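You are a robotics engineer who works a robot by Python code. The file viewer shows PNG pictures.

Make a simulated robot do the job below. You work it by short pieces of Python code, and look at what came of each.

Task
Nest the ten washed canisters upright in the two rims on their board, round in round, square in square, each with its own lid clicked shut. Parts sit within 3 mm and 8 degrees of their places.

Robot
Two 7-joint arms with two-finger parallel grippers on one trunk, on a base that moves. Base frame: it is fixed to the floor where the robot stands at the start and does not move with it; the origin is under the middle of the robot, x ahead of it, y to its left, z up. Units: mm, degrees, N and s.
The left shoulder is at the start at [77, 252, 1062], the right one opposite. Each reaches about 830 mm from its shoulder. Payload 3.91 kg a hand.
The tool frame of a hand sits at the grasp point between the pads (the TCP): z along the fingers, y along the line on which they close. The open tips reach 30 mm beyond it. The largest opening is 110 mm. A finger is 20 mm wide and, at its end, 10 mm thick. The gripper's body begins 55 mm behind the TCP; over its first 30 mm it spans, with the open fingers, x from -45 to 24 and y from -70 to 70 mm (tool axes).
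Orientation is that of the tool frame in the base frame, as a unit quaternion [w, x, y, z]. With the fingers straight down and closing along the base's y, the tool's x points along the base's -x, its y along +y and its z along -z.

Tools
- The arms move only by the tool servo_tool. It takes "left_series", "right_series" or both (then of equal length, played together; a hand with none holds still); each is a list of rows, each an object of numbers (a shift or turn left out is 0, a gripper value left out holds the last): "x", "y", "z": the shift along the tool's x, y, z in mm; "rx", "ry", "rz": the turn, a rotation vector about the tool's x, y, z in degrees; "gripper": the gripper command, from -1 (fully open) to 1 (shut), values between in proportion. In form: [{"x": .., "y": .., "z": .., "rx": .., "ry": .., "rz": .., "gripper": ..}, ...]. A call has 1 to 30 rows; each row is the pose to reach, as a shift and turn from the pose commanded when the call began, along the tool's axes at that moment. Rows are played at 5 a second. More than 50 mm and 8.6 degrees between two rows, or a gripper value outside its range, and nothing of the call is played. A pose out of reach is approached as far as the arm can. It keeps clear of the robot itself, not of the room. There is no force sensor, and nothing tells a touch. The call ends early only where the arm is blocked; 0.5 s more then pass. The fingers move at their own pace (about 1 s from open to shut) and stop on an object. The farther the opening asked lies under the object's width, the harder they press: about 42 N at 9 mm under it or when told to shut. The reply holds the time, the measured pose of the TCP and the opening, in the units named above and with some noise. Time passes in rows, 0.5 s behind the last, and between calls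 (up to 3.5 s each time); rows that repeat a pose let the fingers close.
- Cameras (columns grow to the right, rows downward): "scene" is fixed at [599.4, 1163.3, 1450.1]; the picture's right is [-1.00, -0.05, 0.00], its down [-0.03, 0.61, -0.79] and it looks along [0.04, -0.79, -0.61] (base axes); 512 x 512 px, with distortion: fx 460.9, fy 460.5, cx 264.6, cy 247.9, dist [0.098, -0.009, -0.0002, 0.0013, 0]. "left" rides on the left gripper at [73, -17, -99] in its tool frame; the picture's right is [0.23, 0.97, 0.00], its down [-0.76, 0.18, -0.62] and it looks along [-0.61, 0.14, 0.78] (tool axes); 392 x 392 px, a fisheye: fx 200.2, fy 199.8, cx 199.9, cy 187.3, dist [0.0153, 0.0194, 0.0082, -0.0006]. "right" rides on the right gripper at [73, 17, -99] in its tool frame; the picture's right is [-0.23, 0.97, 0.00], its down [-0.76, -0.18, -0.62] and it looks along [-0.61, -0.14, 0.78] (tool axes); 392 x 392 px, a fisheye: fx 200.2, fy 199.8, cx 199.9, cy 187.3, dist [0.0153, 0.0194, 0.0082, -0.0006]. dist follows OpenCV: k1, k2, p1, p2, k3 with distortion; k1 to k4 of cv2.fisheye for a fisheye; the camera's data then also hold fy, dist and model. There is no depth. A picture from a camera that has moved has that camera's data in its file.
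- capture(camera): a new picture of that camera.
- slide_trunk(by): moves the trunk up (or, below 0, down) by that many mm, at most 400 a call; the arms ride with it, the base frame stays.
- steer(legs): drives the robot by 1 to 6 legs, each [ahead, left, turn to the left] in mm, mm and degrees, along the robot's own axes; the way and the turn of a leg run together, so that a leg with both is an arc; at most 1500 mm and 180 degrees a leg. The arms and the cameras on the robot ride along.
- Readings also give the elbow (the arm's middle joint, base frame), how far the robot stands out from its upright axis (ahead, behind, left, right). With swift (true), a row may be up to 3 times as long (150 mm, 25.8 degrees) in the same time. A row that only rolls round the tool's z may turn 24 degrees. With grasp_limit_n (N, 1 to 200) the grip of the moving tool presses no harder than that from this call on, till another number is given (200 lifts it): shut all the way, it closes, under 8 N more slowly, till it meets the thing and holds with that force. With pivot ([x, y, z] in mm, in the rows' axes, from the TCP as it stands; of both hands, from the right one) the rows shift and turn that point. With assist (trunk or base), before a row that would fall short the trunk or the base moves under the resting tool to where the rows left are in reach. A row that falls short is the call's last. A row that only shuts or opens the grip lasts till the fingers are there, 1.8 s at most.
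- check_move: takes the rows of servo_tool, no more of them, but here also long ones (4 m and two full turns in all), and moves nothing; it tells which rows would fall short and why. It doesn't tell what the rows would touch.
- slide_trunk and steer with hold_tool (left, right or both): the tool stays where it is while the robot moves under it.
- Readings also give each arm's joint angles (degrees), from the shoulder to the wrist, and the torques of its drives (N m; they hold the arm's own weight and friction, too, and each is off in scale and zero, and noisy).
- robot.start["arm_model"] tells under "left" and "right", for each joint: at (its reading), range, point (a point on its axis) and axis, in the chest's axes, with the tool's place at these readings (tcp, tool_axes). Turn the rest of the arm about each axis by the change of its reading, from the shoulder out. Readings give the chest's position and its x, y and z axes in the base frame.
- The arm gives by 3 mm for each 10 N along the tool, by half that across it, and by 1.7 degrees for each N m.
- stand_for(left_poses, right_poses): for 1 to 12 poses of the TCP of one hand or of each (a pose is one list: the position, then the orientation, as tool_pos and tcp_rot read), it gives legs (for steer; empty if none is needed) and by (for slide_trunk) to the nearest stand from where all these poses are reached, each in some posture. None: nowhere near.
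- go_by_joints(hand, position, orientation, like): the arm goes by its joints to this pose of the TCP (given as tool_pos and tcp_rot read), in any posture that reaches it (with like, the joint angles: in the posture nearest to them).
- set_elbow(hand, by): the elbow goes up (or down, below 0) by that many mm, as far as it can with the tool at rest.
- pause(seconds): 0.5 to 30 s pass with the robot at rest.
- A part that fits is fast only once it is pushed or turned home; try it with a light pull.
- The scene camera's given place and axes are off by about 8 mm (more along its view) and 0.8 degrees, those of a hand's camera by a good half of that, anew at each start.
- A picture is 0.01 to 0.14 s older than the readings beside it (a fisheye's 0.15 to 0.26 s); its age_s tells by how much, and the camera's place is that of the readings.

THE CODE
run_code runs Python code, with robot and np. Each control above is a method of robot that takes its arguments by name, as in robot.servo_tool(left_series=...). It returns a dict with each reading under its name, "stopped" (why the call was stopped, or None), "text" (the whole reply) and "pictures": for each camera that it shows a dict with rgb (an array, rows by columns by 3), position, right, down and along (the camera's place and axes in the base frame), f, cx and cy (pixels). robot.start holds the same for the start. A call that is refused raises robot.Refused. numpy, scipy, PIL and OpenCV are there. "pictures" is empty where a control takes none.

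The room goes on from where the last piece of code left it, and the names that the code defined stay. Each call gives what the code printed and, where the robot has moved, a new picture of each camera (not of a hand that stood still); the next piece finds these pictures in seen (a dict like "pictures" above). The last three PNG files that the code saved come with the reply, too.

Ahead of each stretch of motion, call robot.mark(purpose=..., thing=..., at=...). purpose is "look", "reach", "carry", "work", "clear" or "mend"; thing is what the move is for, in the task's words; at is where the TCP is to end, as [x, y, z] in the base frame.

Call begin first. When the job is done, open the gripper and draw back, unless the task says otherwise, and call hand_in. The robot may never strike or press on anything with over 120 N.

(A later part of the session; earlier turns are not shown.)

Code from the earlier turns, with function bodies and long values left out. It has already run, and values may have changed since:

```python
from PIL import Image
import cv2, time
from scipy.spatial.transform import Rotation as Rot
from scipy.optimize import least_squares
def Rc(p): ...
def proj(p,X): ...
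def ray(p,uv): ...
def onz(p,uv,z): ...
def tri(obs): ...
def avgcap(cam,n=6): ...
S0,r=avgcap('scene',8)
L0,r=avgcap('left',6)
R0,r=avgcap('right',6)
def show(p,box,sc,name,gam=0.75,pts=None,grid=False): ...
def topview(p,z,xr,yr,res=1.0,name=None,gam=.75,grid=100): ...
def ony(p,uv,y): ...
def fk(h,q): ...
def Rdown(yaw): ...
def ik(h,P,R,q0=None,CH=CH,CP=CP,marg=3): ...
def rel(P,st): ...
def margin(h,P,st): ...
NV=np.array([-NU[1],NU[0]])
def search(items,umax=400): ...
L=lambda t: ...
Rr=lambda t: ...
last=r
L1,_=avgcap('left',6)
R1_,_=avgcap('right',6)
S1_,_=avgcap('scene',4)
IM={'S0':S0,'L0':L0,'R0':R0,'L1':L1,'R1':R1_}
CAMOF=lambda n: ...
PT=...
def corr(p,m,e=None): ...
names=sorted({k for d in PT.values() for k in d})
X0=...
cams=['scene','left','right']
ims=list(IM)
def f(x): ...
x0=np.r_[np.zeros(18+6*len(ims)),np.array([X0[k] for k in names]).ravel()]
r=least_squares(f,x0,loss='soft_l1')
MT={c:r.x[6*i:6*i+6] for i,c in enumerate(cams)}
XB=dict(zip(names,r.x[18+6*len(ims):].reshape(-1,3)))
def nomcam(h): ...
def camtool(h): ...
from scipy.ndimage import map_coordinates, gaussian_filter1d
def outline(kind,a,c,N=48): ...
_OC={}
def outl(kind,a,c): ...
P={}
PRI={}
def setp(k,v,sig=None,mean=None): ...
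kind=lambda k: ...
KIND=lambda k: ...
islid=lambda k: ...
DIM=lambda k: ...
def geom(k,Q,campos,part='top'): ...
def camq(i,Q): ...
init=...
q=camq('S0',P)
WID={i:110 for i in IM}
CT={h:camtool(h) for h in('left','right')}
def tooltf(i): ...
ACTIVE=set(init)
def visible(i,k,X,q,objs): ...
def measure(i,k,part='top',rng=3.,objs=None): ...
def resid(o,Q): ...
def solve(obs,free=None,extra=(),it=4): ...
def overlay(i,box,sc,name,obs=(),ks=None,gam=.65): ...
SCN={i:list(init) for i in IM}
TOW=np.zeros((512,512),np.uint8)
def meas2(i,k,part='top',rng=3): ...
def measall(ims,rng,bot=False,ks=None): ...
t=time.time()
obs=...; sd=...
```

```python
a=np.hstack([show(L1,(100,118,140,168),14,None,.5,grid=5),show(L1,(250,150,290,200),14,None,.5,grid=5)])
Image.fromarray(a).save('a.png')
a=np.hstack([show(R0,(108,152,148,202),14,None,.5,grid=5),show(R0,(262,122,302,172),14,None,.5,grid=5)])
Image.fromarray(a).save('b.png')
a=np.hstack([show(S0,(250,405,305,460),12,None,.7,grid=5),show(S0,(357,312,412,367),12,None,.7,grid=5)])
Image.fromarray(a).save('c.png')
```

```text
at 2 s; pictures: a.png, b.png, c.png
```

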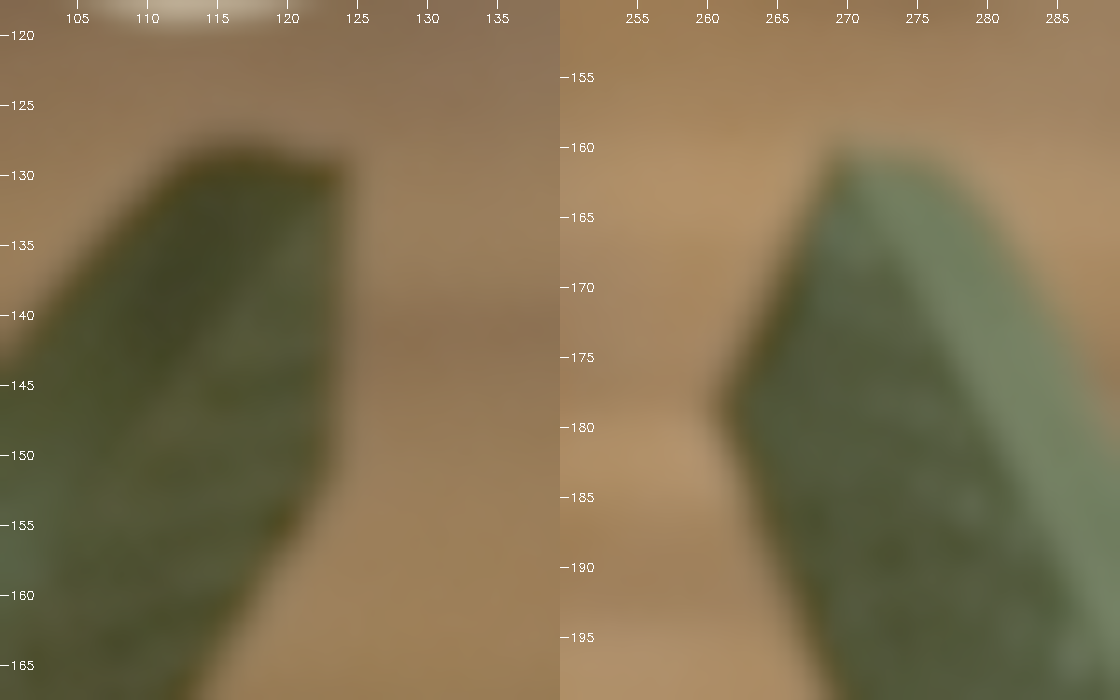

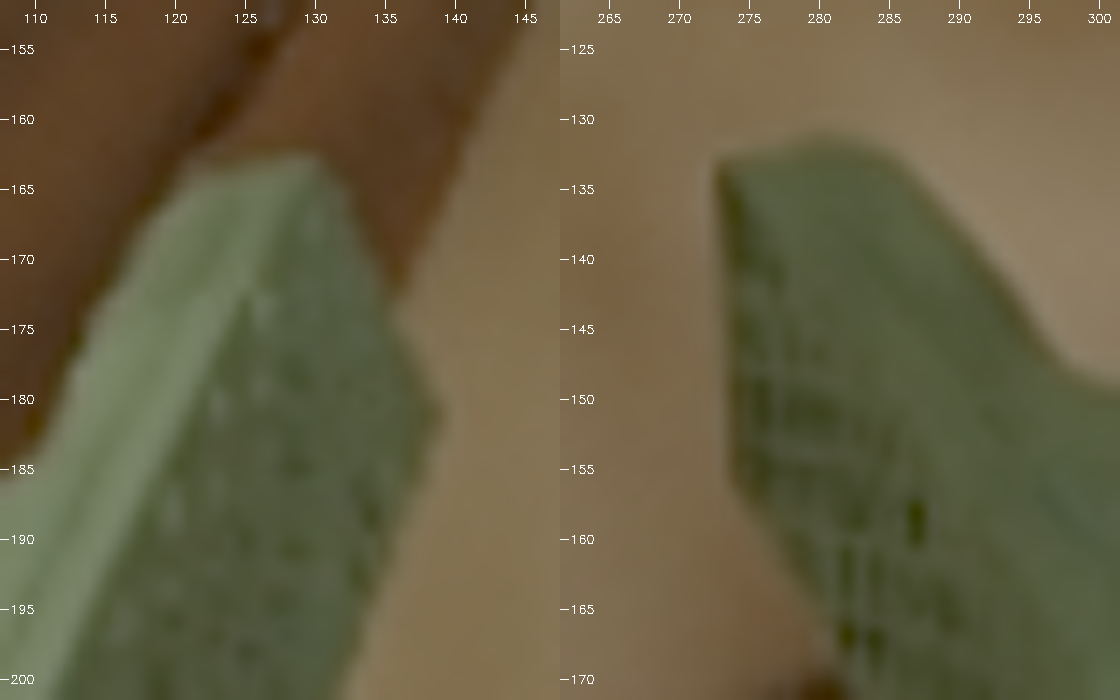

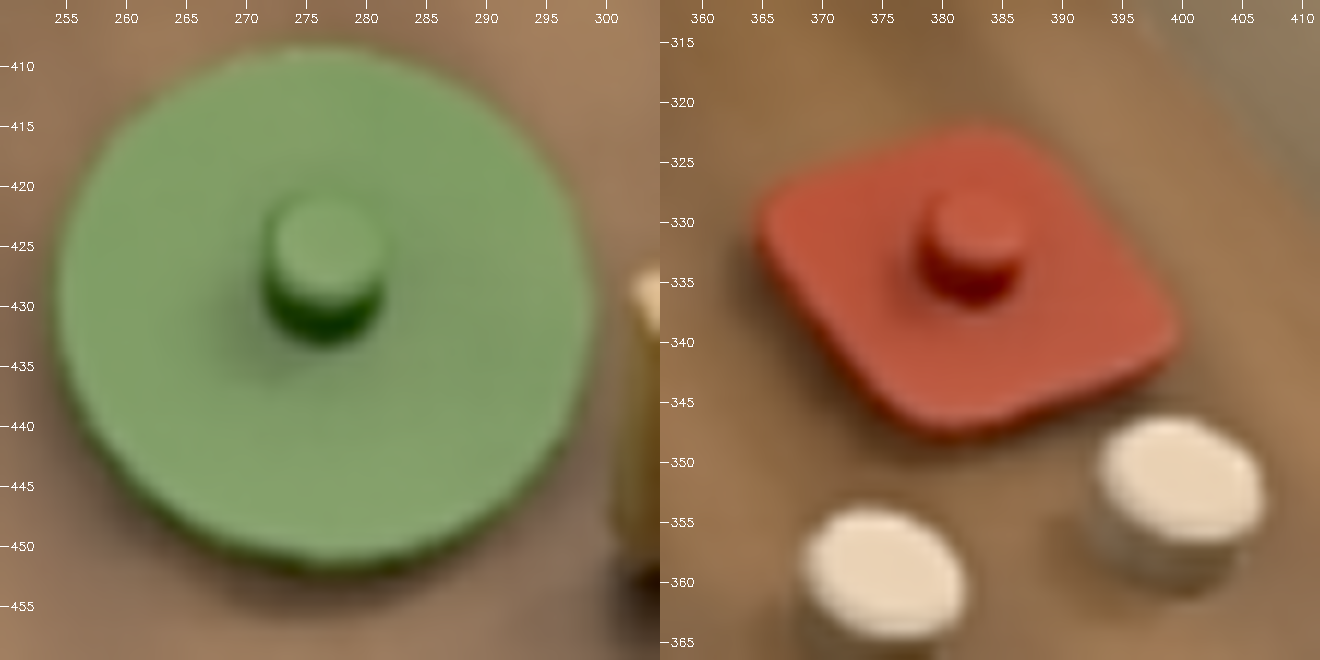

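```python
Mx=np.diag([1.,-1,1]);Fx=np.diag([-1.,1,1])
Rl=(Rc(CT['left'])+Fx@Rc(CT['right'])@Mx)/2
U_,_,V_=np.linalg.svd(Rl);Rl=U_@V_;print(Rl.round(4))
CT['left']['right'],CT['left']['down'],CT['left']['along']=Rl
CT['right']['right'],CT['right']['down'],CT['right']['along']=Fx@Rl@Mx
setp('wt',[9.3],[1])
TIP={'left':np.array([(124.6,128.7),(123.7,151.3),(269.2,159.7),(260.6,178.5)]),'right':np.array([(130.2,162.6),(139.3,181),(272.5,132.8),(273.7,156)])}
def tipres(h):
    def f(Q):
        w=Q['wt'][0];return ((proj(corr(CT[h],Q['m_'+h]),[[w,-55,30],[-w,-55,30],[w,55,30],[-w,55,30]])-TIP[h])/.6).ravel()
    return (f,['m_'+h,'wt'])
def lin(Q):
    o=[]
    for c in 'RS':
        a=np.array([Q['d_%s%d'%(c,i)] for i in range(1,6)]);o+= [np.diff(a[:,0],2)/.2,np.diff(a[:,2],2)/.3]
        b=np.array([Q['d_%s%d'%(c.lower(),i)] for i in range(1,6)]);o+=[np.diff(b[:,0]-a[:,0])/.3]
    o.append(np.array([Q['d_R%d'%i][2]-Q['d_S%d'%i][2] for i in range(1,6)])/1.5)
    return np.concatenate(o)
EXTRA=[tipres('left'),tipres('right'),(lin,['d_%s%d'%(c,i) for c in 'RSrs' for i in range(1,6)])]
for rng in(2.5,2,1.5):
    obs=measall(list(IM),rng,True);sd=solve(obs,extra=EXTRA,it=3)
for k in sorted(sd):print(k,P[k],sd[k])
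print(EXTRA[0][0](P)*.6,EXTRA[1][0](P)*.6)

from scipy.interpolate import PchipInterpolator
def q2R(q):return Rot.from_quat([q[1],q[2],q[3],q[0]]).as_matrix()
def R2q(R):
    q=Rot.from_matrix(R).as_quat();return [q[3],q[0],q[1],q[2]]
def yawof(R):return np.degrees(np.arctan2(-R[0,1],R[1,1]))
def w2g(w):return float(np.clip(1-w/55,-1,1))
CMD={};GW={'left':110,'right':110};LOG=[]
pl=(np.array([713.6,333.0,998.2])+tooltf('L1')[1])/2;pr=(np.array([657.1,-27.3,1005.6])+tooltf('R1')[1])/2
print(pl,pr)
CMD['left']=(pl,10.0);CMD['right']=(pr,10.0)
def path(h,wps,v=200,w=None,n=None,hold=0,rc=40,wspan=(0,1)):
    """wps: [(x,y,z,yaw)...]; rounded corners, eased ends. returns absolute samples"""
    p0,y0=CMD[h];W=np.array([list(p0)+[y0]]+[list(a) for a in wps],float)
    pts=[W[0]]
    for j in range(1,len(W)-1):
        a,b,c=W[j-1],W[j],W[j+1];la=np.linalg.norm((b-a)[:3]);lc=np.linalg.norm((c-b)[:3])
        r_=min(rc,.5*la,.5*lc) if min(la,lc)>1e-6 else 0
        A=b+(a-b)*r_/max(la,1e-6);C=b+(c-b)*r_/max(lc,1e-6)
        for t in np.linspace(0,1,9):pts.append((1-t)**2*A+2*t*(1-t)*b+t*t*C)
    pts.append(W[-1]);pts=np.array(pts)
    ds=np.maximum(np.linalg.norm(np.diff(pts[:,:3],axis=0),axis=1),abs(np.diff(pts[:,3]))*v/38)+1e-9
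    S=np.r_[0,np.cumsum(ds)];Lg=S[-1]
    if n is None:n=max(2,int(np.ceil(Lg/(v*.2)))+2)
    k=np.arange(n)+.5;vel=np.minimum(1,np.minimum(k+.25,n-k+.25)/2.25);sv=np.cumsum(vel)/vel.sum()*Lg
    out=np.stack([np.interp(sv,S,pts[:,c]) for c in range(4)],1)
    fr=np.clip(((np.arange(n)+1)/n-wspan[0])/(wspan[1]-wspan[0]),0,1)
    ws=[None]*n if w is None else list(GW[h]+(w-GW[h])*fr)
    return [(o,ww) for o,ww in zip(out,ws)]+[(out[-1],ws[-1])]*hold
def rows(h,sm):
    p0,y0=CMD[h];R0=Rdown(y0);o=[]
    for a,w in sm:
        d=R0.T@(a[:3]-p0);r_=dict(x=float(d[0]),y=float(d[1]),z=float(d[2]),rz=float(-(a[3]-y0)))
        if w is not None:r_['gripper']=w2g(w)
        o.append(r_)
    return o
def play(left=None,right=None,quiet=False,**kw):
    global last
    sm={h:x for h,x in(('left',left),('right',right)) if x}
    n=max(len(x) for x in sm.values())
    for h in sm:sm[h]=list(sm[h])+[sm[h][-1]]*(n-len(sm[h]))
    r=robot.servo_tool(**{h+'_series':rows(h,x) for h,x in sm.items()},**kw);last=r
    for h,x in sm.items():
        CMD[h]=(np.array(x[-1][0][:3]),float(x[-1][0][3]))
        ws=[w for _,w in x if w is not None]
        if ws:GW[h]=ws[-1]
        Rm=q2R(r[h+'_tcp_rot']);e=np.array(r[h+'_tool_pos'])-CMD[h][0];er=np.degrees(Rot.from_matrix(Rm@Rdown(CMD[h][1]).T).as_rotvec())
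        LOG.append((h,r['time'],CMD[h][0].copy(),CMD[h][1],e,er))
        print(h,'t',r['time'],'cmd',CMD[h][0].round(1),round(CMD[h][1],1),'err',e.round(1),er.round(2),'w',r[h+'_width'],'q',r[h+'_joint angles'],'tq',r[h+'_joint torques'],'elbow',r[h+'_elbow'],'chest',r['chest position'])
    if r['stopped']:print('STOPPED',r['stopped'],r['text'])
    return r
def chk(left=None,right=None):
    sm={h:x for h,x in(('left',left),('right',right)) if x}
    n=max(len(x) for x in sm.values())
    for h in sm:sm[h]=list(sm[h])+[sm[h][-1]]*(n-len(sm[h]))
    r=robot.check_move(**{h+'_series':rows(h,x) for h,x in sm.items()});print(n,r['text'])
x,y=P['p_r1'][:2]
sl=path('left',[(x+10,y+15,930,10),(x,y,880,10)],w=40)
sr=path('right',[(690,-255,1000,10)],n=len(sl))
chk(sl,sr)
```

```text
[[ 0.23  0.97  0.  ]
 [-0.76  0.18 -0.62]
 [-0.61  0.14  0.78]]
d_R1 [19.42  6.   21.67] [0.14 3.   0.73]
d_R2 [25.99  8.   40.88] [0.11 3.   0.48]
d_R3 [32.55 10.   60.06] [0.12 3.   0.49]
d_R4 [39.09 12.   81.24] [0.15 3.   0.62]
d_R5 [45.73 14.   98.31] [0.2  3.   0.85]
d_S1 [18.03  9.35 20.02] [0.15 0.8  0.47]
d_S2 [24.53 12.28 39.54] [0.13 0.73 0.43]
d_S3 [30.9  14.69 59.89] [0.15 0.74 0.44]
d_S4 [37.26 16.96 79.9 ] [0.21 1.08 0.49]
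d_S5 [43.65 17.48 99.96] [0.33 1.74 0.65]
d_r1 [21.55  8.    0.  ] [0.13 3.   0.01]
d_r2 [27.57 10.    0.  ] [0.21 3.   0.01]
d_r3 [33.46 12.    0.  ] [0.18 3.   0.01]
d_r4 [41.82 14.    0.  ] [0.33 3.   0.01]
d_r5 [48.61 16.    0.  ] [0.23 3.   0.01]
d_rimR [50.58 10.   16.51] [0.19 3.   0.55]
d_rimS [48.78 22.96 18.59] [0.26 1.06 0.69]
d_s1 [19.43 10.56  0.  ] [0.17 0.84 0.01]
d_s2 [26.43 13.22  0.  ] [0.25 1.19 0.01]
d_s3 [32.74 13.26  0.  ] [0.37 2.07 0.01]
d_s4 [40.38 21.04  0.  ] [0.23 1.04 0.01]
d_s5 [46.63 21.18  0.  ] [0.2  0.87 0.01]
e_L0 [ 0.92  1.32 -1.05  0.06 -0.02 -0.02] [0.55 0.52 0.53 0.08 0.08 0.07]
e_L1 [-0.15 -0.51  0.92 -0.06 -0.02  0.02] [0.58 0.58 0.51 0.08 0.08 0.07]
e_R0 [ 0.16 -0.37 -0.31  0.    0.1   0.01] [0.65 0.66 0.66 0.09 0.08 0.09]
e_R1 [-0.79 -0.46  0.39  0.01 -0.05 -0.02] [0.57 0.6  0.59 0.09 0.08 0.09]
e_S0 [-0.  0. -0. -0.  0.  0.] [0.01 0.01 0.01 0.   0.   0.  ]
g [799.21 803.03   2.28   2.76] [1.1  1.04 0.33 0.38]
m_left [ 1.94  3.17  3.08 -0.2  -0.19  0.21] [0.39 0.38 0.64 0.11 0.11 0.1 ]
m_right [-1.44 -0.22 -1.16  0.26  0.01 -0.11] [0.46 0.52 0.66 0.16 0.13 0.11]
m_scene [11.24  3.96 -1.79 -0.12  0.2   0.76] [2.13 1.7  3.06 0.07 0.1  0.09]
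p_R1 [508.02 733.12  -0.    -0.  ] [1.25 1.75 0.01 0.01]
p_R2 [743.52 220.13   0.     0.  ] [0.8  0.6  0.01 0.01]
p_R3 [565.12 253.57  -0.    -0.  ] [0.61 0.59 0.01 0.01]
p_R4 [817.11 130.14  -0.     0.  ] [1.01 0.79 0.01 0.01]
p_R5 [520.64 619.25  -0.    -0.  ] [1.05 1.47 0.01 0.01]
p_S1 [699.66 469.51  16.36   0.  ] [0.89 1.   1.37 0.01]
p_S2 [661.51 695.77  41.19  -0.  ] [1.16 1.59 0.94 0.01]
p_S3 [682.06 568.3   34.66   0.  ] [0.99 1.24 0.73 0.01]
p_S4 [750.47 738.53  31.16  -0.  ] [1.33 1.78 0.97 0.01]
p_S5 [960.91  11.27  52.74   0.  ] [1.5  1.76 1.44 0.01]
p_r1 [603.61 150.93  -0.     0.  ] [0.64 0.52 0.01 0.01]
p_r2 [846.8  323.57   0.    -0.  ] [1.1  0.83 0.01 0.01]
p_r3 [590.16 773.03   0.     0.  ] [1.28 1.78 0.01 0.01]
p_r4 [793.03 618.32   0.     0.  ] [1.26 1.48 0.01 0.01]
p_r5 [508.74 464.2    0.    -0.  ] [0.84 1.   0.01 0.01]
p_rimR [676.58  56.94   0.    -0.  ] [0.73 0.57 0.01 0.01]
p_rimS [727.78 -53.68  24.99  -0.  ] [0.96 0.83 0.55 0.01]
p_s1 [624.14 485.48  22.16   0.  ] [0.85 1.02 1.33 0.01]
p_s2 [405.42 572.59  25.76   0.  ] [1.14 1.37 1.47 0.01]
p_s3 [973.56 174.52  61.2   -0.  ] [1.57 1.34 2.45 0.01]
p_s4 [817.7  431.26  35.3   -0.  ] [1.09 0.99 0.84 0.01]
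p_s5 [681.34 323.23  41.85  -0.  ] [0.76 0.69 0.5  0.01]
wt [9.4] [0.2]
[-0.3  -0.03 -0.32  0.09  0.6  -0.4  -0.1  -0.01] [ 0.32  0.07  0.31  0.14  0.16  0.52 -0.2  -0.77]
[713.35 333.55 998.71] [ 657.2   -27.18 1005.52]
9 every row is in reach
at 2 s; pictures: scene
```

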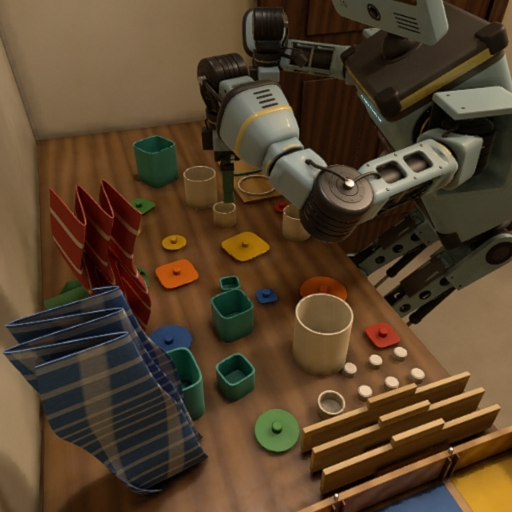

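```python
def chest(r=None):
    r=r or last;return np.array(r['chest axes']).T,np.array(r['chest position'])
def follow(h,sm,r=None):
    C,c=chest(r);q=np.array((r or last)[h+'_joint angles']);o=[]
    for a,w in sm:
        q,e=ik(h,a[:3],Rdown(a[3]),q,C,c,marg=0);pts=fk(h,q)[2]@C.T+c;o.append((q,e,pts[3]))
    return o
for tg in((690,-255,1000,10),(795,-162,1000,10),(780,-190,990,10)):
    o=follow('right',path('right',[tg]));print(tg,o[-1],'v elbow',o[-1][2][:2]@NV)
print(follow('left',sl)[-1])
```

```text
(690, -255, 1000, 10) (array([ 112.37,   73.82,  -53.94,  120.66,  -78.22,  114.09, -131.52]), np.float64(1.1823887369437253e-05), array([ 519.61, -476.61, 1059.02])) v elbow -650.1322693840489
(795, -162, 1000, 10) (array([ 118.57,   50.02,  -62.38,   98.37,  -88.74,  114.84, -131.96]), np.float64(1.173996941997926e-05), array([ 622.12, -382.45, 1060.31])) v elbow -607.4260994455357
(780, -190, 990, 10) (array([ 115.63,   55.41,  -60.28,  102.91,  -88.27,  114.45, -133.12]), np.float64(9.413888875420777e-06), array([ 602.25, -407.54, 1052.  ])) v elbow -621.9114555554883
(array([ 107.76,   19.56,  -74.1 ,  119.35,   83.1 , -106.08,   96.92]), np.float64(6.237530302331584e-06), array([557.86, 445.11, 988.41]))
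at 2 s; pictures: none, as the robot has not moved
```

```python
x,y=P['p_r1'][:2]
sl=path('left',[(x+12,y+18,925,10),(x,y,872,10)],w=36)
sr=path('right',[(795,-162,1000,10)],n=len(sl))
robot.mark(purpose='reach',thing='lid of the smallest round canister',at=[float(x),float(y),835])
r=play(sl,sr)
CNT={'L':1,'R':1,'S':1}
POSES={}
def snap(h,n=4,objs=None):
    p,_=avgcap(h,n);c=h[0].upper();CNT[c]+=1;i='%s%d'%(c,CNT[c]);IM[i]=p
    SCN[i]=list(objs if objs is not None else ACTIVE)
    if h!='scene':
        WID[i]=last[h+'_width'];Rt,pt=tooltf(i)
        Rm=q2R(last[h+'_tcp_rot']);pm=np.array(last[h+'_tool_pos'])
        POSES[i]=dict(cam=(Rt,pt),read=(Rm,pm),cmd=(Rdown(CMD[h][1]),CMD[h][0].copy()))
        print(i,'cam-derived tcp - cmd',(pt-CMD[h][0]).round(1),np.degrees(Rot.from_matrix(Rt@Rdown(CMD[h][1]).T).as_rotvec()).round(2))
        setp('e_'+i,np.zeros(6),[.7,.7,.7,.1,.1,.1])
    else:setp('e_'+i,np.zeros(6),[.01]*3+[.001]*3)
    return i
i=snap('left');j=snap('right')
overlay(i,(0,0,392,260),4,'a.png');overlay(j,(0,0,392,260),4,'b.png')
```

```text
left t 4.3 cmd [603.6 150.9 872. ] 10.0 err [-1.2 -0.4  2.8] [0.22 0.13 0.21] w 36.2 q [120.7, 21.7, -88.3, 119.3, 89.6, -91.9, 97.8] tq [16.43, 0.21, 7.49, 0.67, -0.12, 0.1, 0.15] elbow [561.8, 456.2, 1055.9] chest [288.8, 53.5, 1073.4]
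right t 4.3 cmd [ 795. -162. 1000.] 10.0 err [ 0.   0.1 -0.2] [-0.01  0.11 -0.02] w 109.8 q [130.9, 52.6, -80.1, 98.5, -81.9, 105.8, -132.6] tq [15.56, -1.4, 8.39, -0.38, -0.17, -0.11, 0.16] elbow [611.3, -395.7, 1101.9] chest [288.8, 53.5, 1073.4]
L2 cam-derived tcp - cmd [-1.4  0.2  2.2] [0.29 0.25 0.36]
R2 cam-derived tcp - cmd [ 0.2 -1.1 -0.7] [ 0.03  0.07 -0.06]
at 4 s; pictures: scene, right, left, a.png, b.png
```

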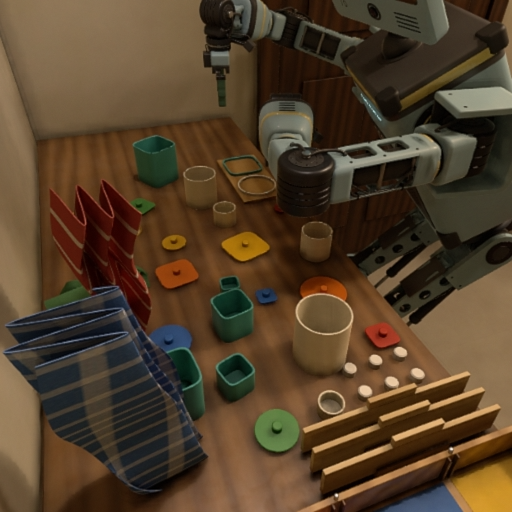

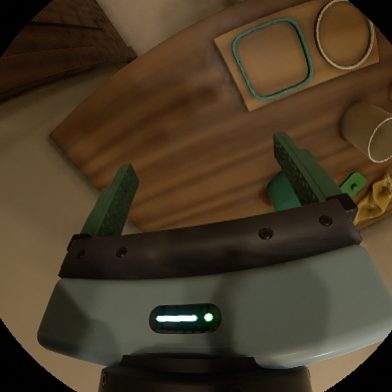

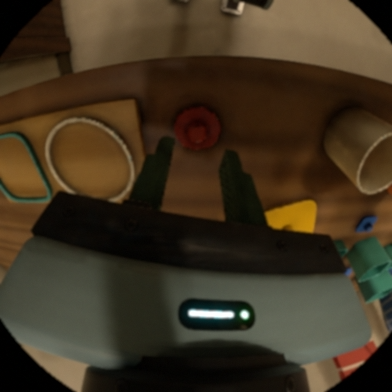

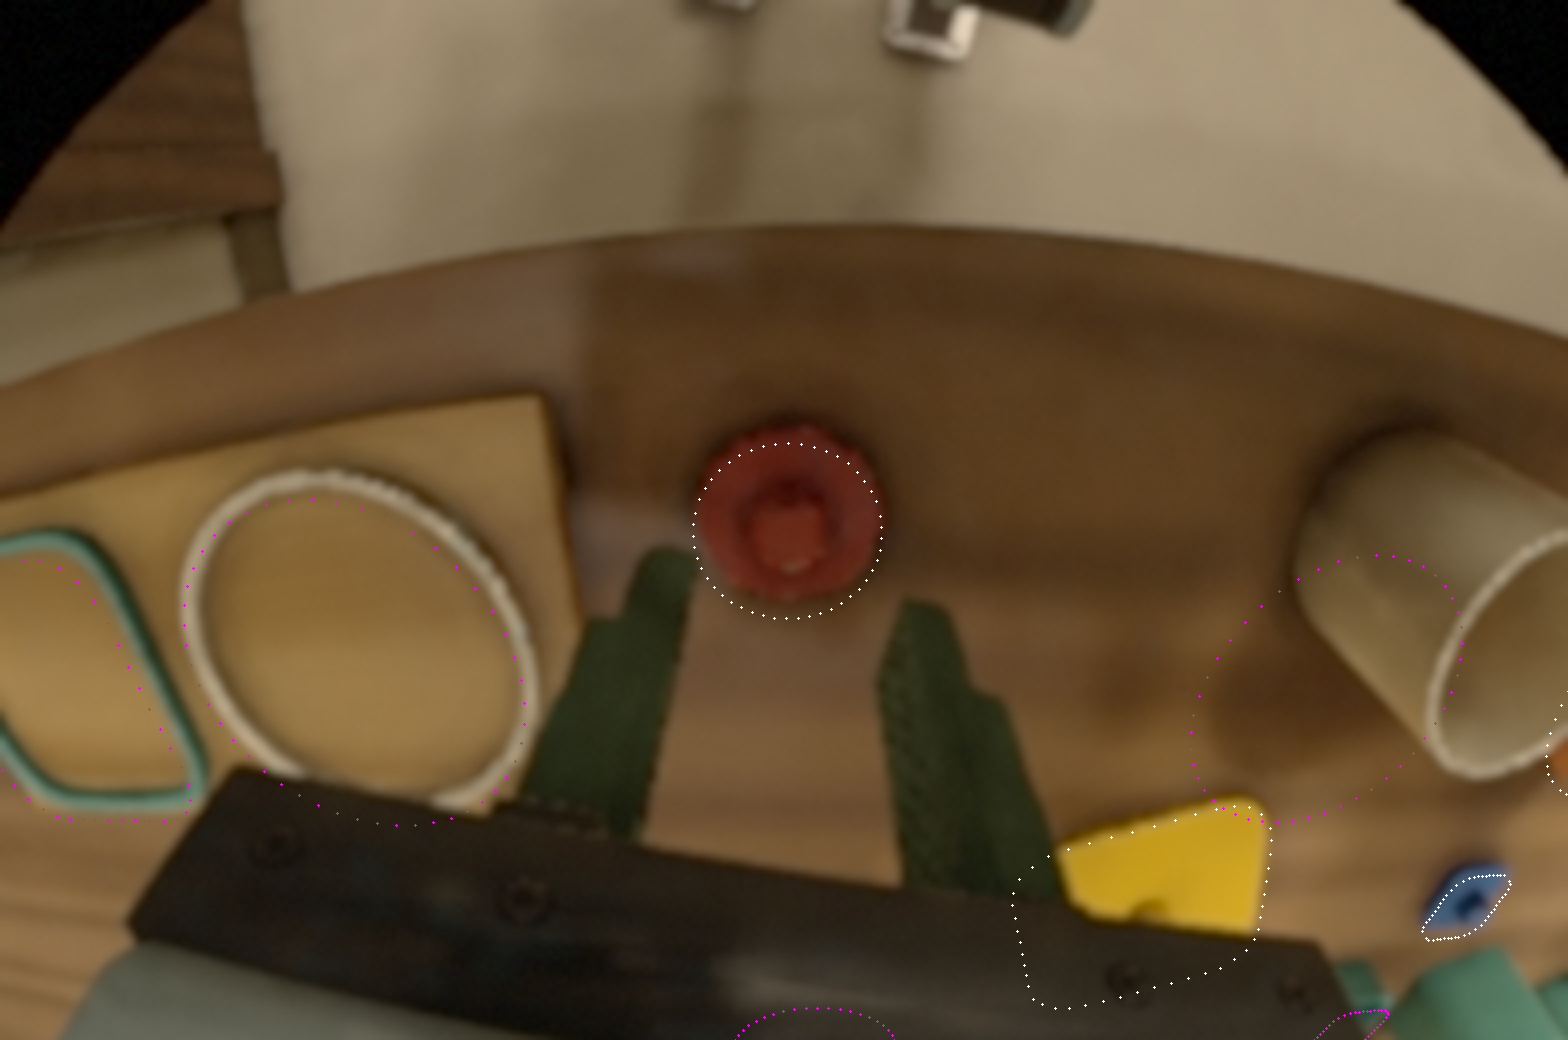

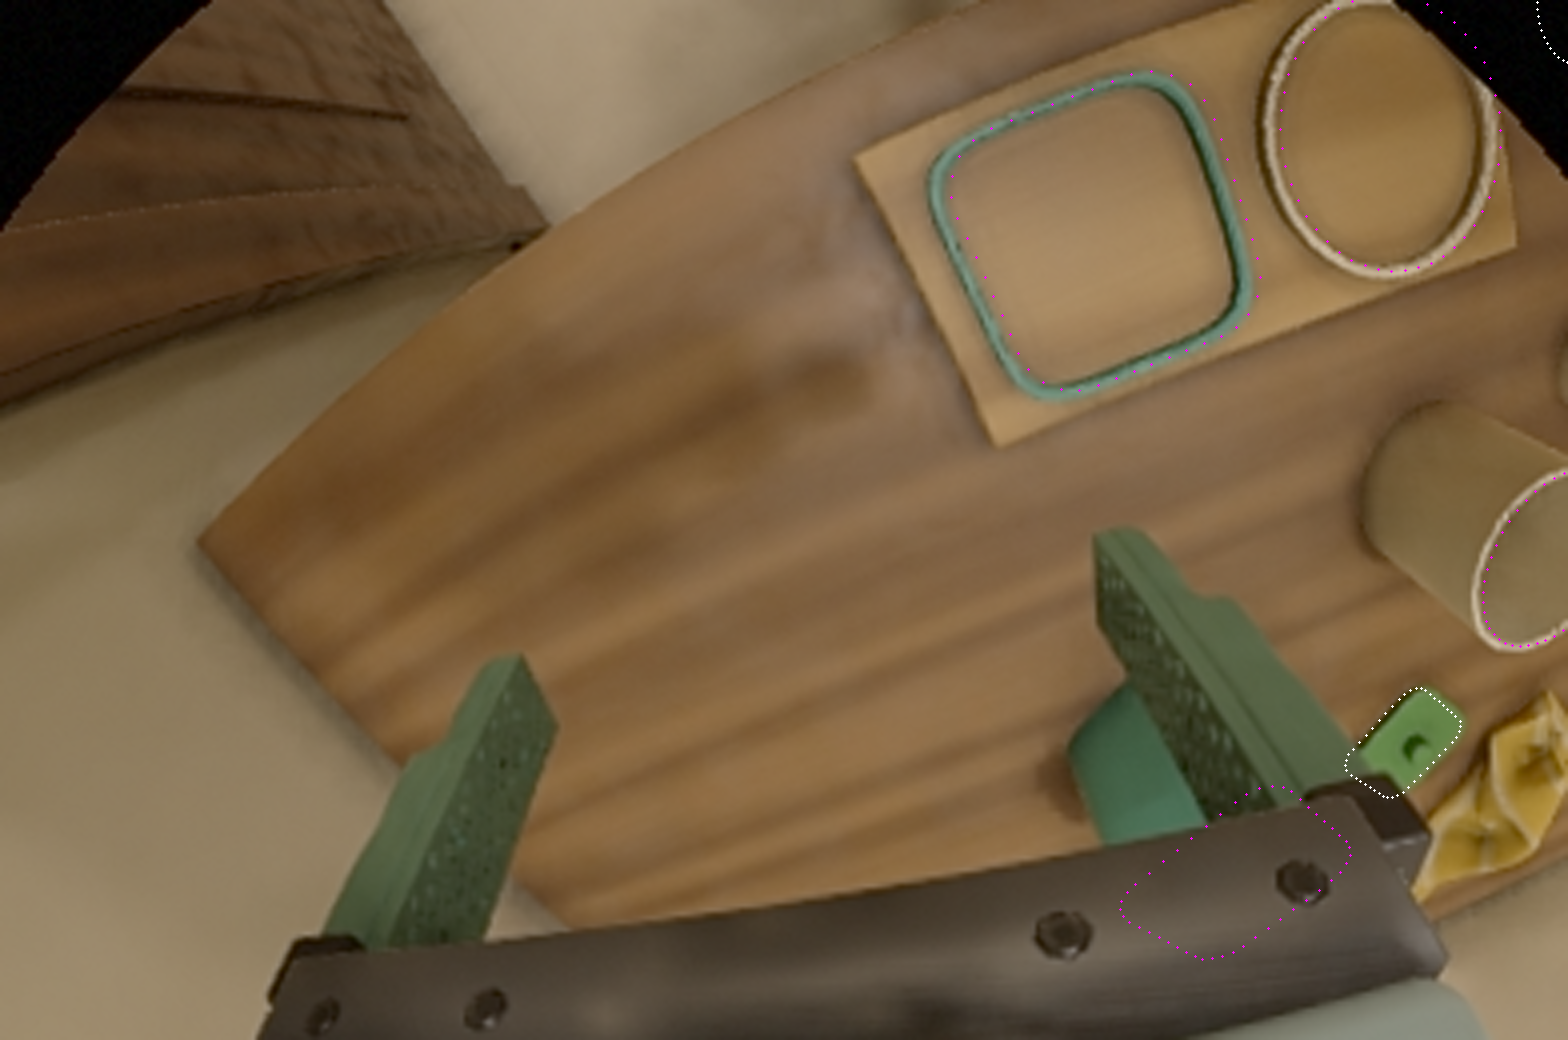

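```python
k=snap('scene',6)
a=np.hstack([show(S0,(200,140,360,300),4,None),show(S1_,(200,140,360,300),4,None)]);b=np.hstack([overlay(k,(200,140,360,300),4,None),show(dict(rgb=np.abs(IM[k]['rgb']-S0['rgb'])*4),(200,140,360,300),4,None)])
Image.fromarray(np.vstack([a,b])).save('a.png')
show(dict(rgb=np.abs(IM[k]['rgb']-S0['rgb'])*4),(0,0,512,512),2.5,'b.png')
show(last['pictures']['left'],(0,0,392,392),3,'c.png') if 'left' in last['pictures'] else print(last['pictures'].keys())
print(last['text'])
```

```text
dict_keys([])
time: 4.3
left_tool_pos: [602.4, 150.5, 874.8]
left_tcp_rot: [-0.001, -0.089, 0.996, 0.002]
left_width: 36.2
left_joint angles: [120.7, 21.7, -88.3, 119.3, 89.6, -91.9, 97.8]
left_joint torques: [16.43, 0.21, 7.49, 0.67, -0.12, 0.1, 0.15]
left_elbow: [561.8, 456.2, 1055.9]
right_tool_pos: [795.0, -161.9, 999.8]
right_tcp_rot: [-0.001, -0.087, 0.996, 0.0]
right_width: 109.8
right_joint angles: [130.9, 52.6, -80.1, 98.5, -81.9, 105.8, -132.6]
right_joint torques: [15.56, -1.4, 8.39, -0.38, -0.17, -0.11, 0.16]
right_elbow: [611.3, -395.7, 1101.9]
left joints allow a turn about the tool's z of: [270.0, -70.0]
right joints allow a turn about the tool's z of: [300.0, -40.0]
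trunk travel left (down, up): [-325.0, 189.0]
robot x, y, heading: [231.1, 40.9, 10.0]
stands out: [572.0, 311.0, 403.0, 571.0]
chest position: [288.8, 53.5, 1073.4]
chest axes: [[0.8333, 0.1469, -0.533], [-0.1736, 0.9848, 0.0001], [0.5249, 0.0924, 0.8461]]
at 4 s; pictures: a.png, b.png
```

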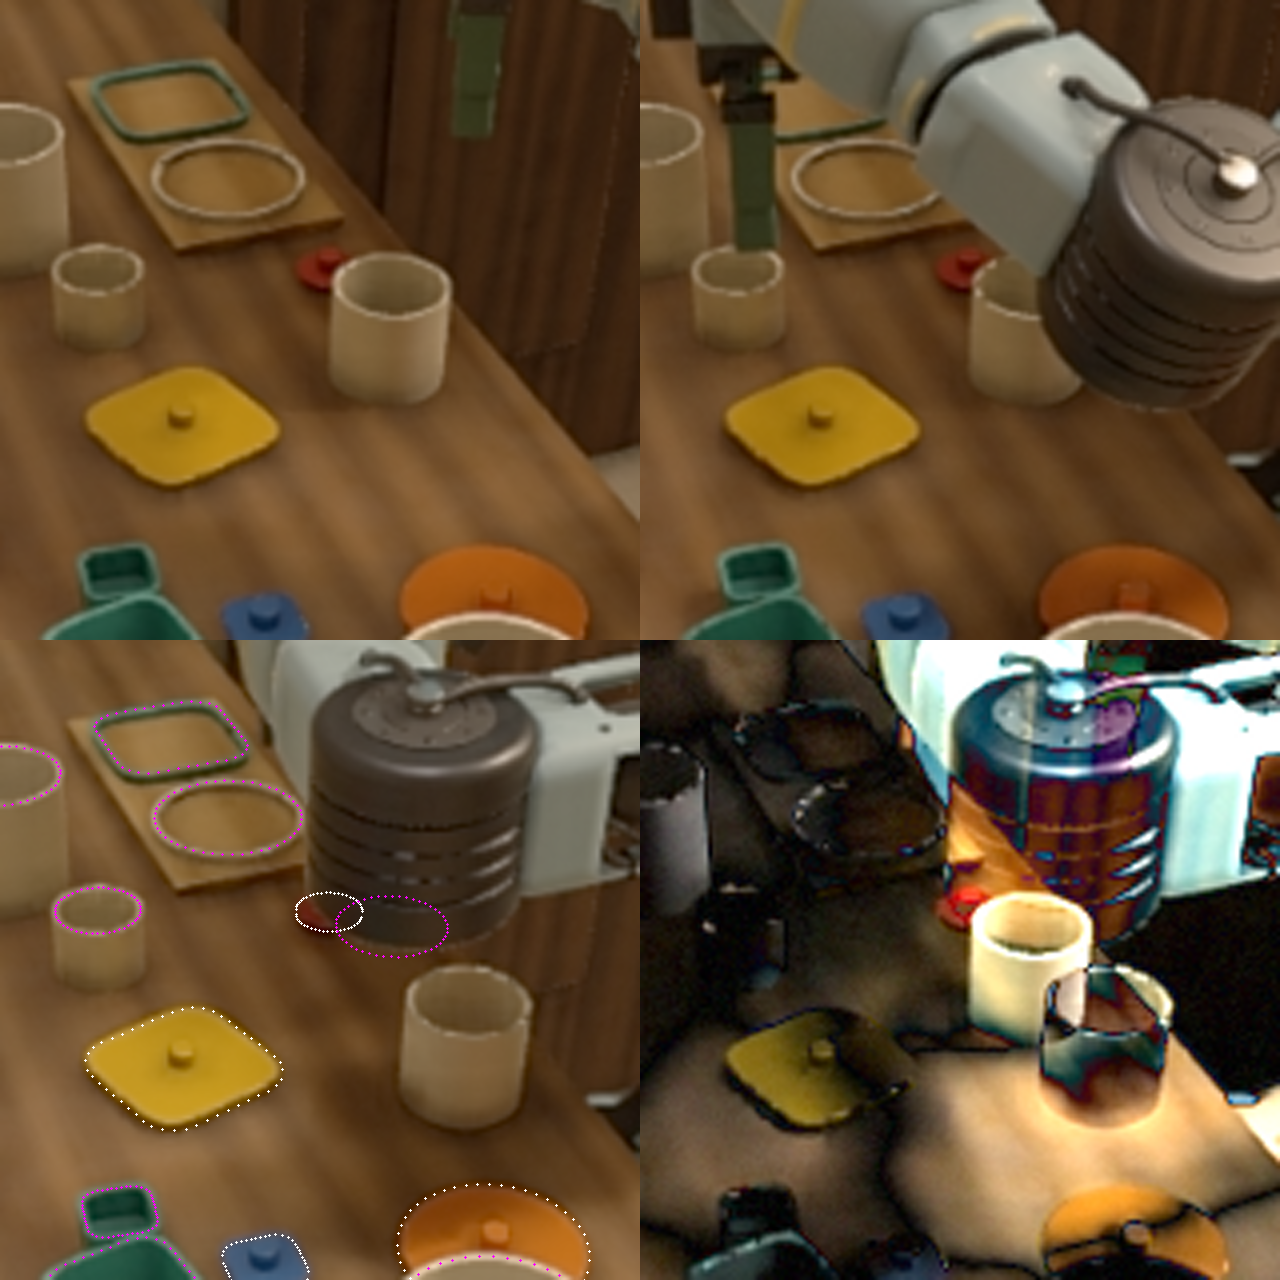

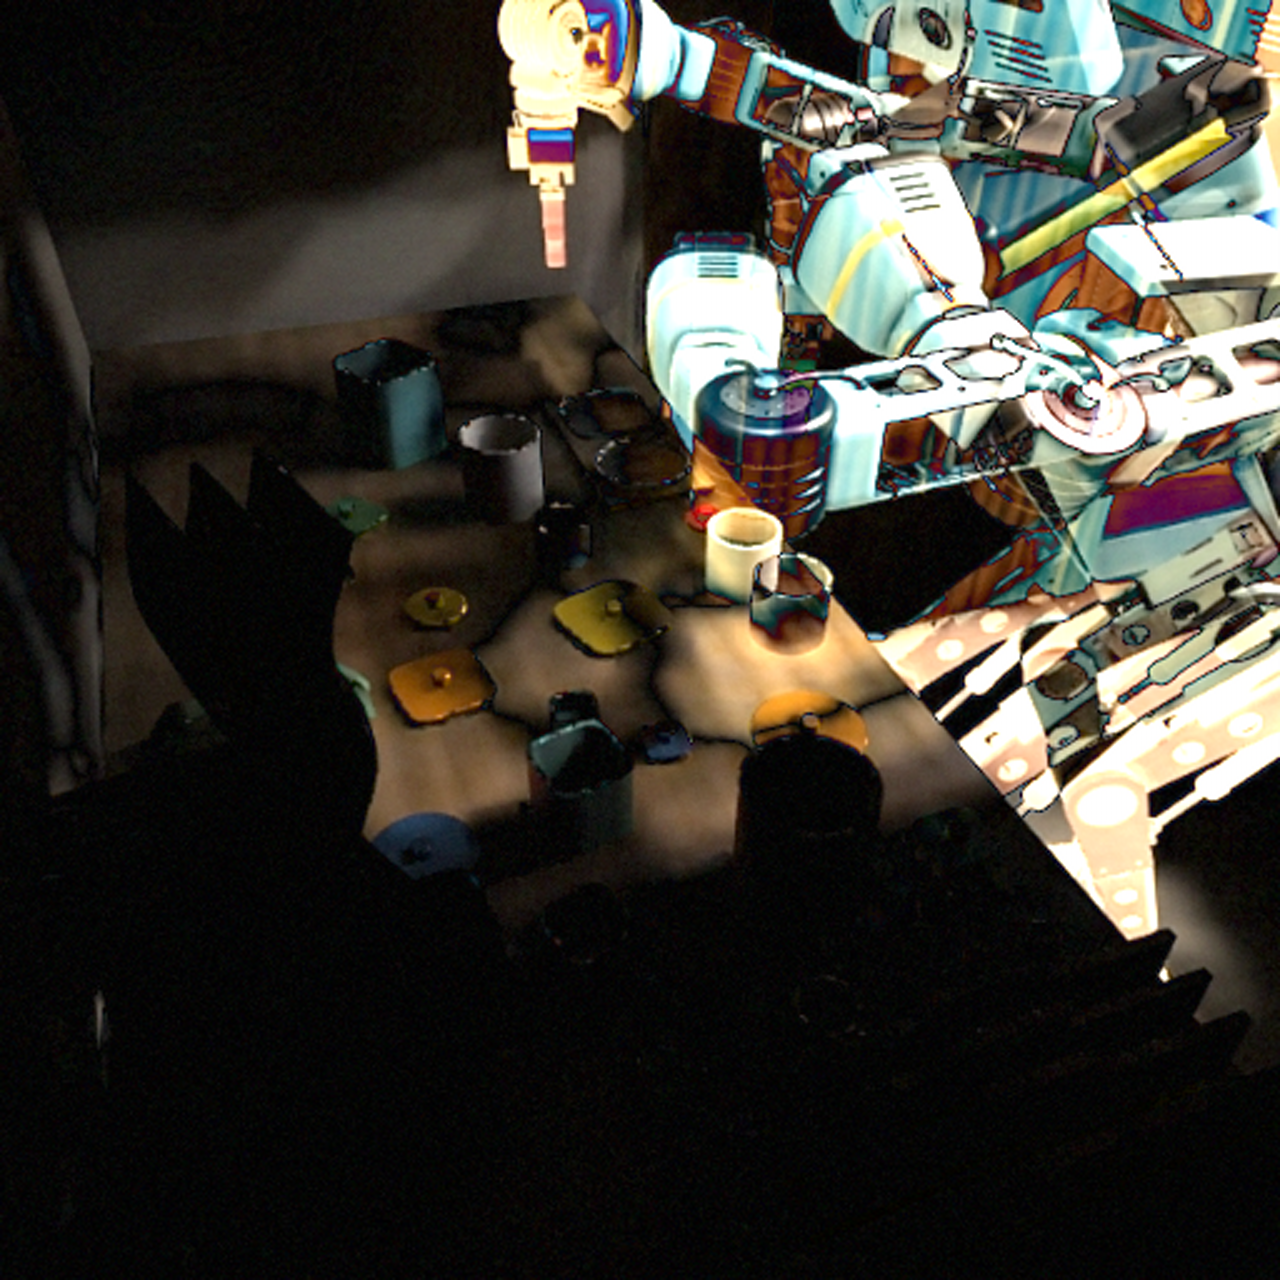

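```python
i=snap('left');j=snap('right')
print(np.abs(IM[i]['rgb']-IM['L2']['rgb']).mean(),IM[i]['age_s'],IM[i]['position'],IM['L2']['position'],seen['left']['position'],seen['left']['age_s'])
overlay(i,(0,0,392,260),4,'a.png');overlay(j,(0,0,392,260),3,'b.png')
print(onz(camq('S2',P),[(316,228.5)],859))
print(open('now.json').read()[:1500])
```

```text
L3 cam-derived tcp - cmd [-1.4  0.2  2.2] [0.29 0.25 0.36]
R3 cam-derived tcp - cmd [ 0.2 -1.1 -0.7] [ 0.03  0.07 -0.06]
0.4997565033666528 0.203 [533.9 120.8 973.4] [533.9 120.8 973.4] [533.9 120.8 973.4] 0.203
[[523.39 321.45 859.  ]]
{"scene": "pics/064_scene", "right": "pics/064_right", "left": "pics/064_left"}
at 4 s; pictures: a.png, b.png
```

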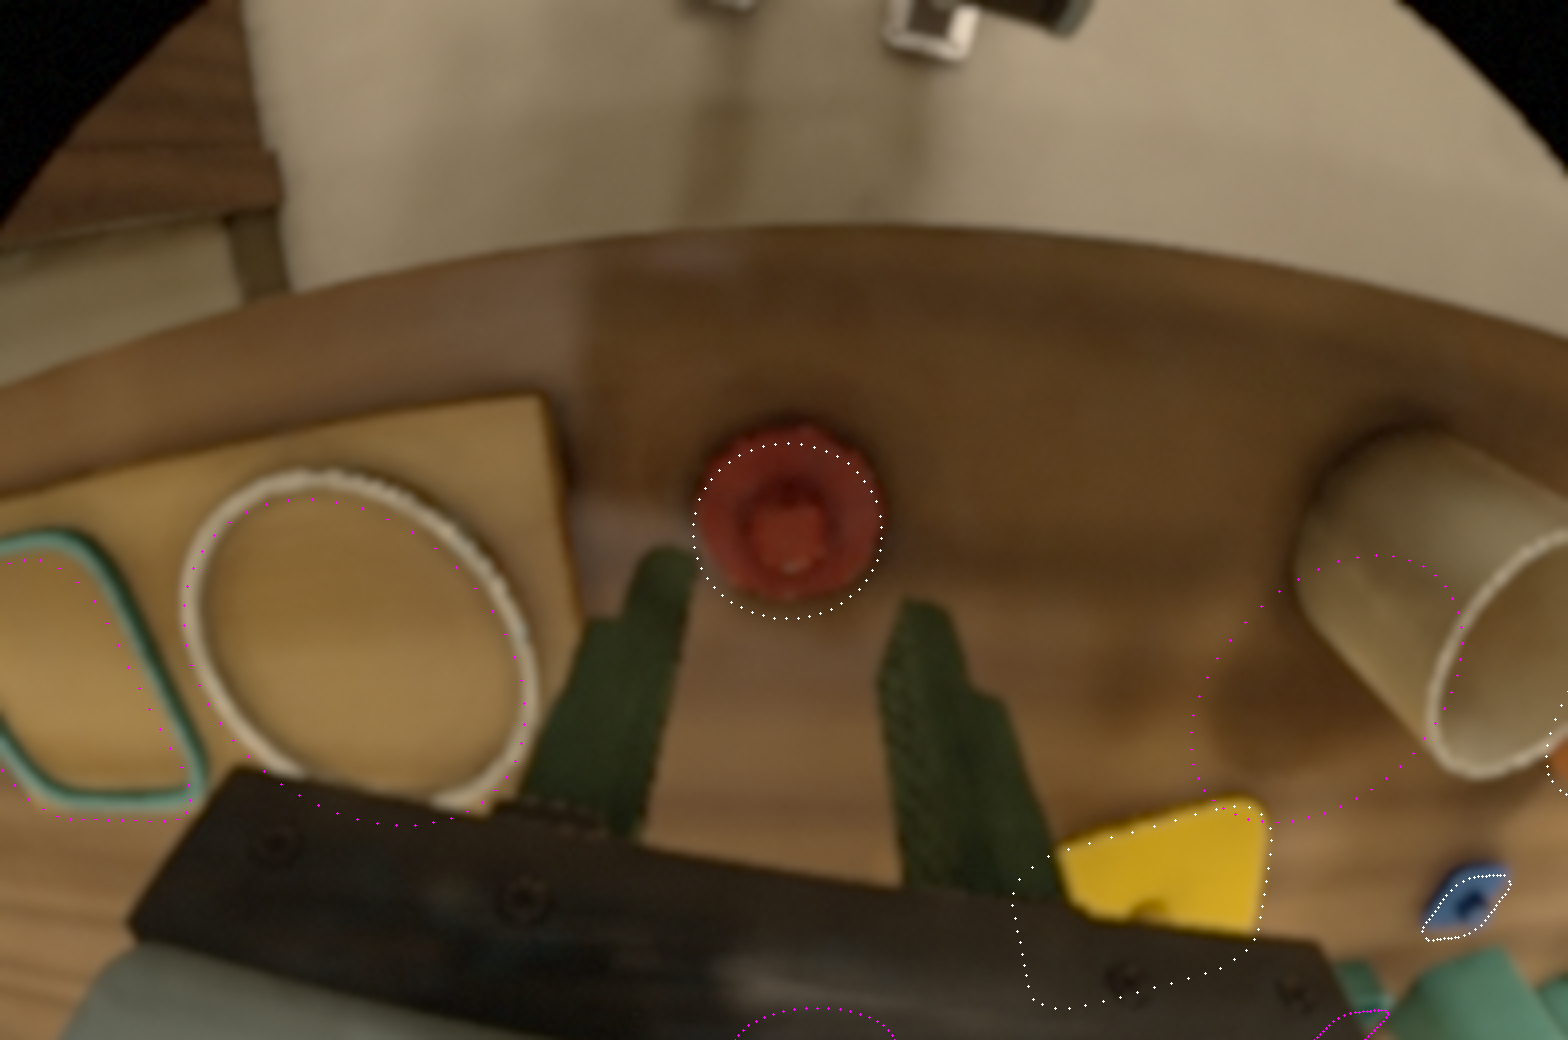

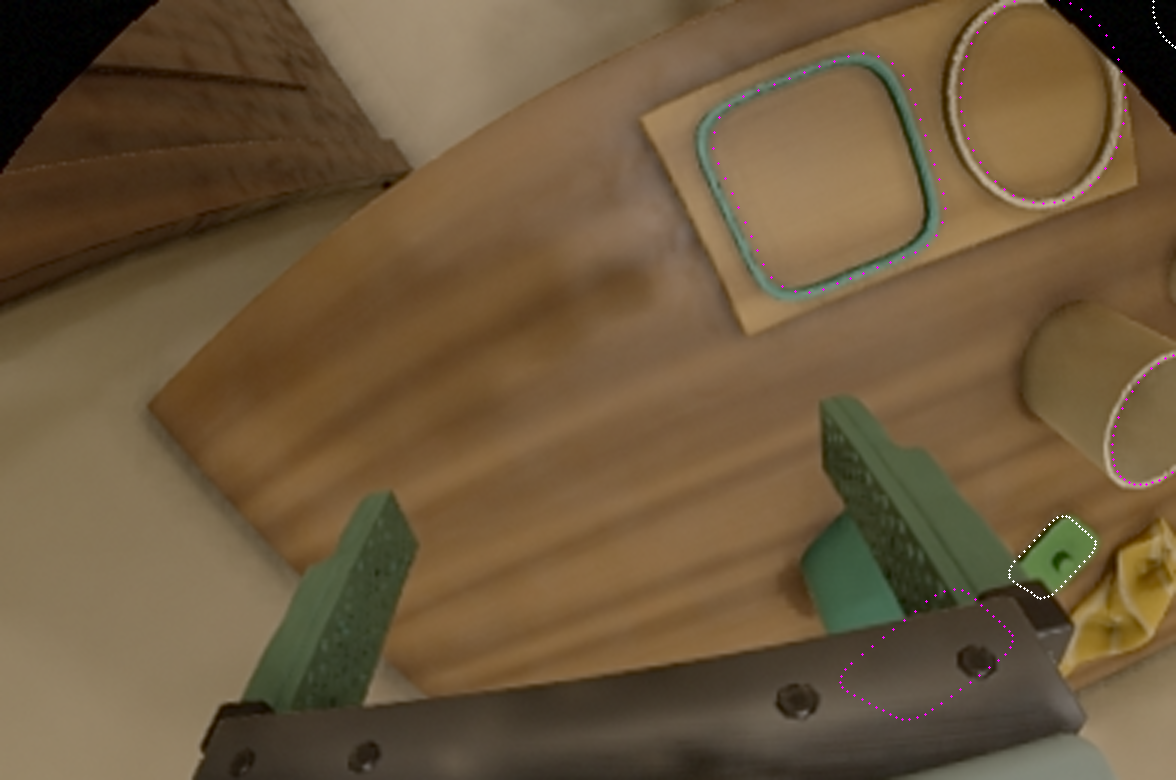

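```python
last=robot.pause(seconds=0.5)
print(last['time'],np.array(last['left_tool_pos'])-CMD['left'][0],last['left_tcp_rot'],np.array(last['right_tool_pos'])-CMD['right'][0],last['left_joint angles'])
for i in('L2','L3','R2','R3'):IM.pop(i)
# R3 stood elsewhere in the first pictures: keep that as its own instance
def fork(k,tag,ims):
    k2=k+tag;setp('p_'+k2,P['p_'+k].copy(),PRI['p_'+k][1])
    for i in ims:SCN[i]=[k2 if o==k else o for o in SCN[i]]
fork('R3','old',['S0','L0','R0','L1','R1'])
setp('p_R3',[523.4,321.4,0,0],[30,30,.01,.01])
i=snap('left');j=snap('right');k=snap('scene')
overlay(i,(0,0,392,260),4,'a.png');overlay(j,(0,0,392,260),3,'b.png')
```

```text
4.8 [-1.21 -0.23  3.  ] [-0.001, -0.089, 0.996, 0.002] [-0.1  0.3 -0.2] [120.7, 21.8, -88.3, 119.3, 89.6, -91.9, 97.7]
L4 cam-derived tcp - cmd [-1.3  0.4  2.4] [0.22 0.25 0.3 ]
R4 cam-derived tcp - cmd [ 0.1 -1.  -0.8] [-0.04 -0.02 -0.1 ]
at 5 s; pictures: scene, a.png, b.png
```

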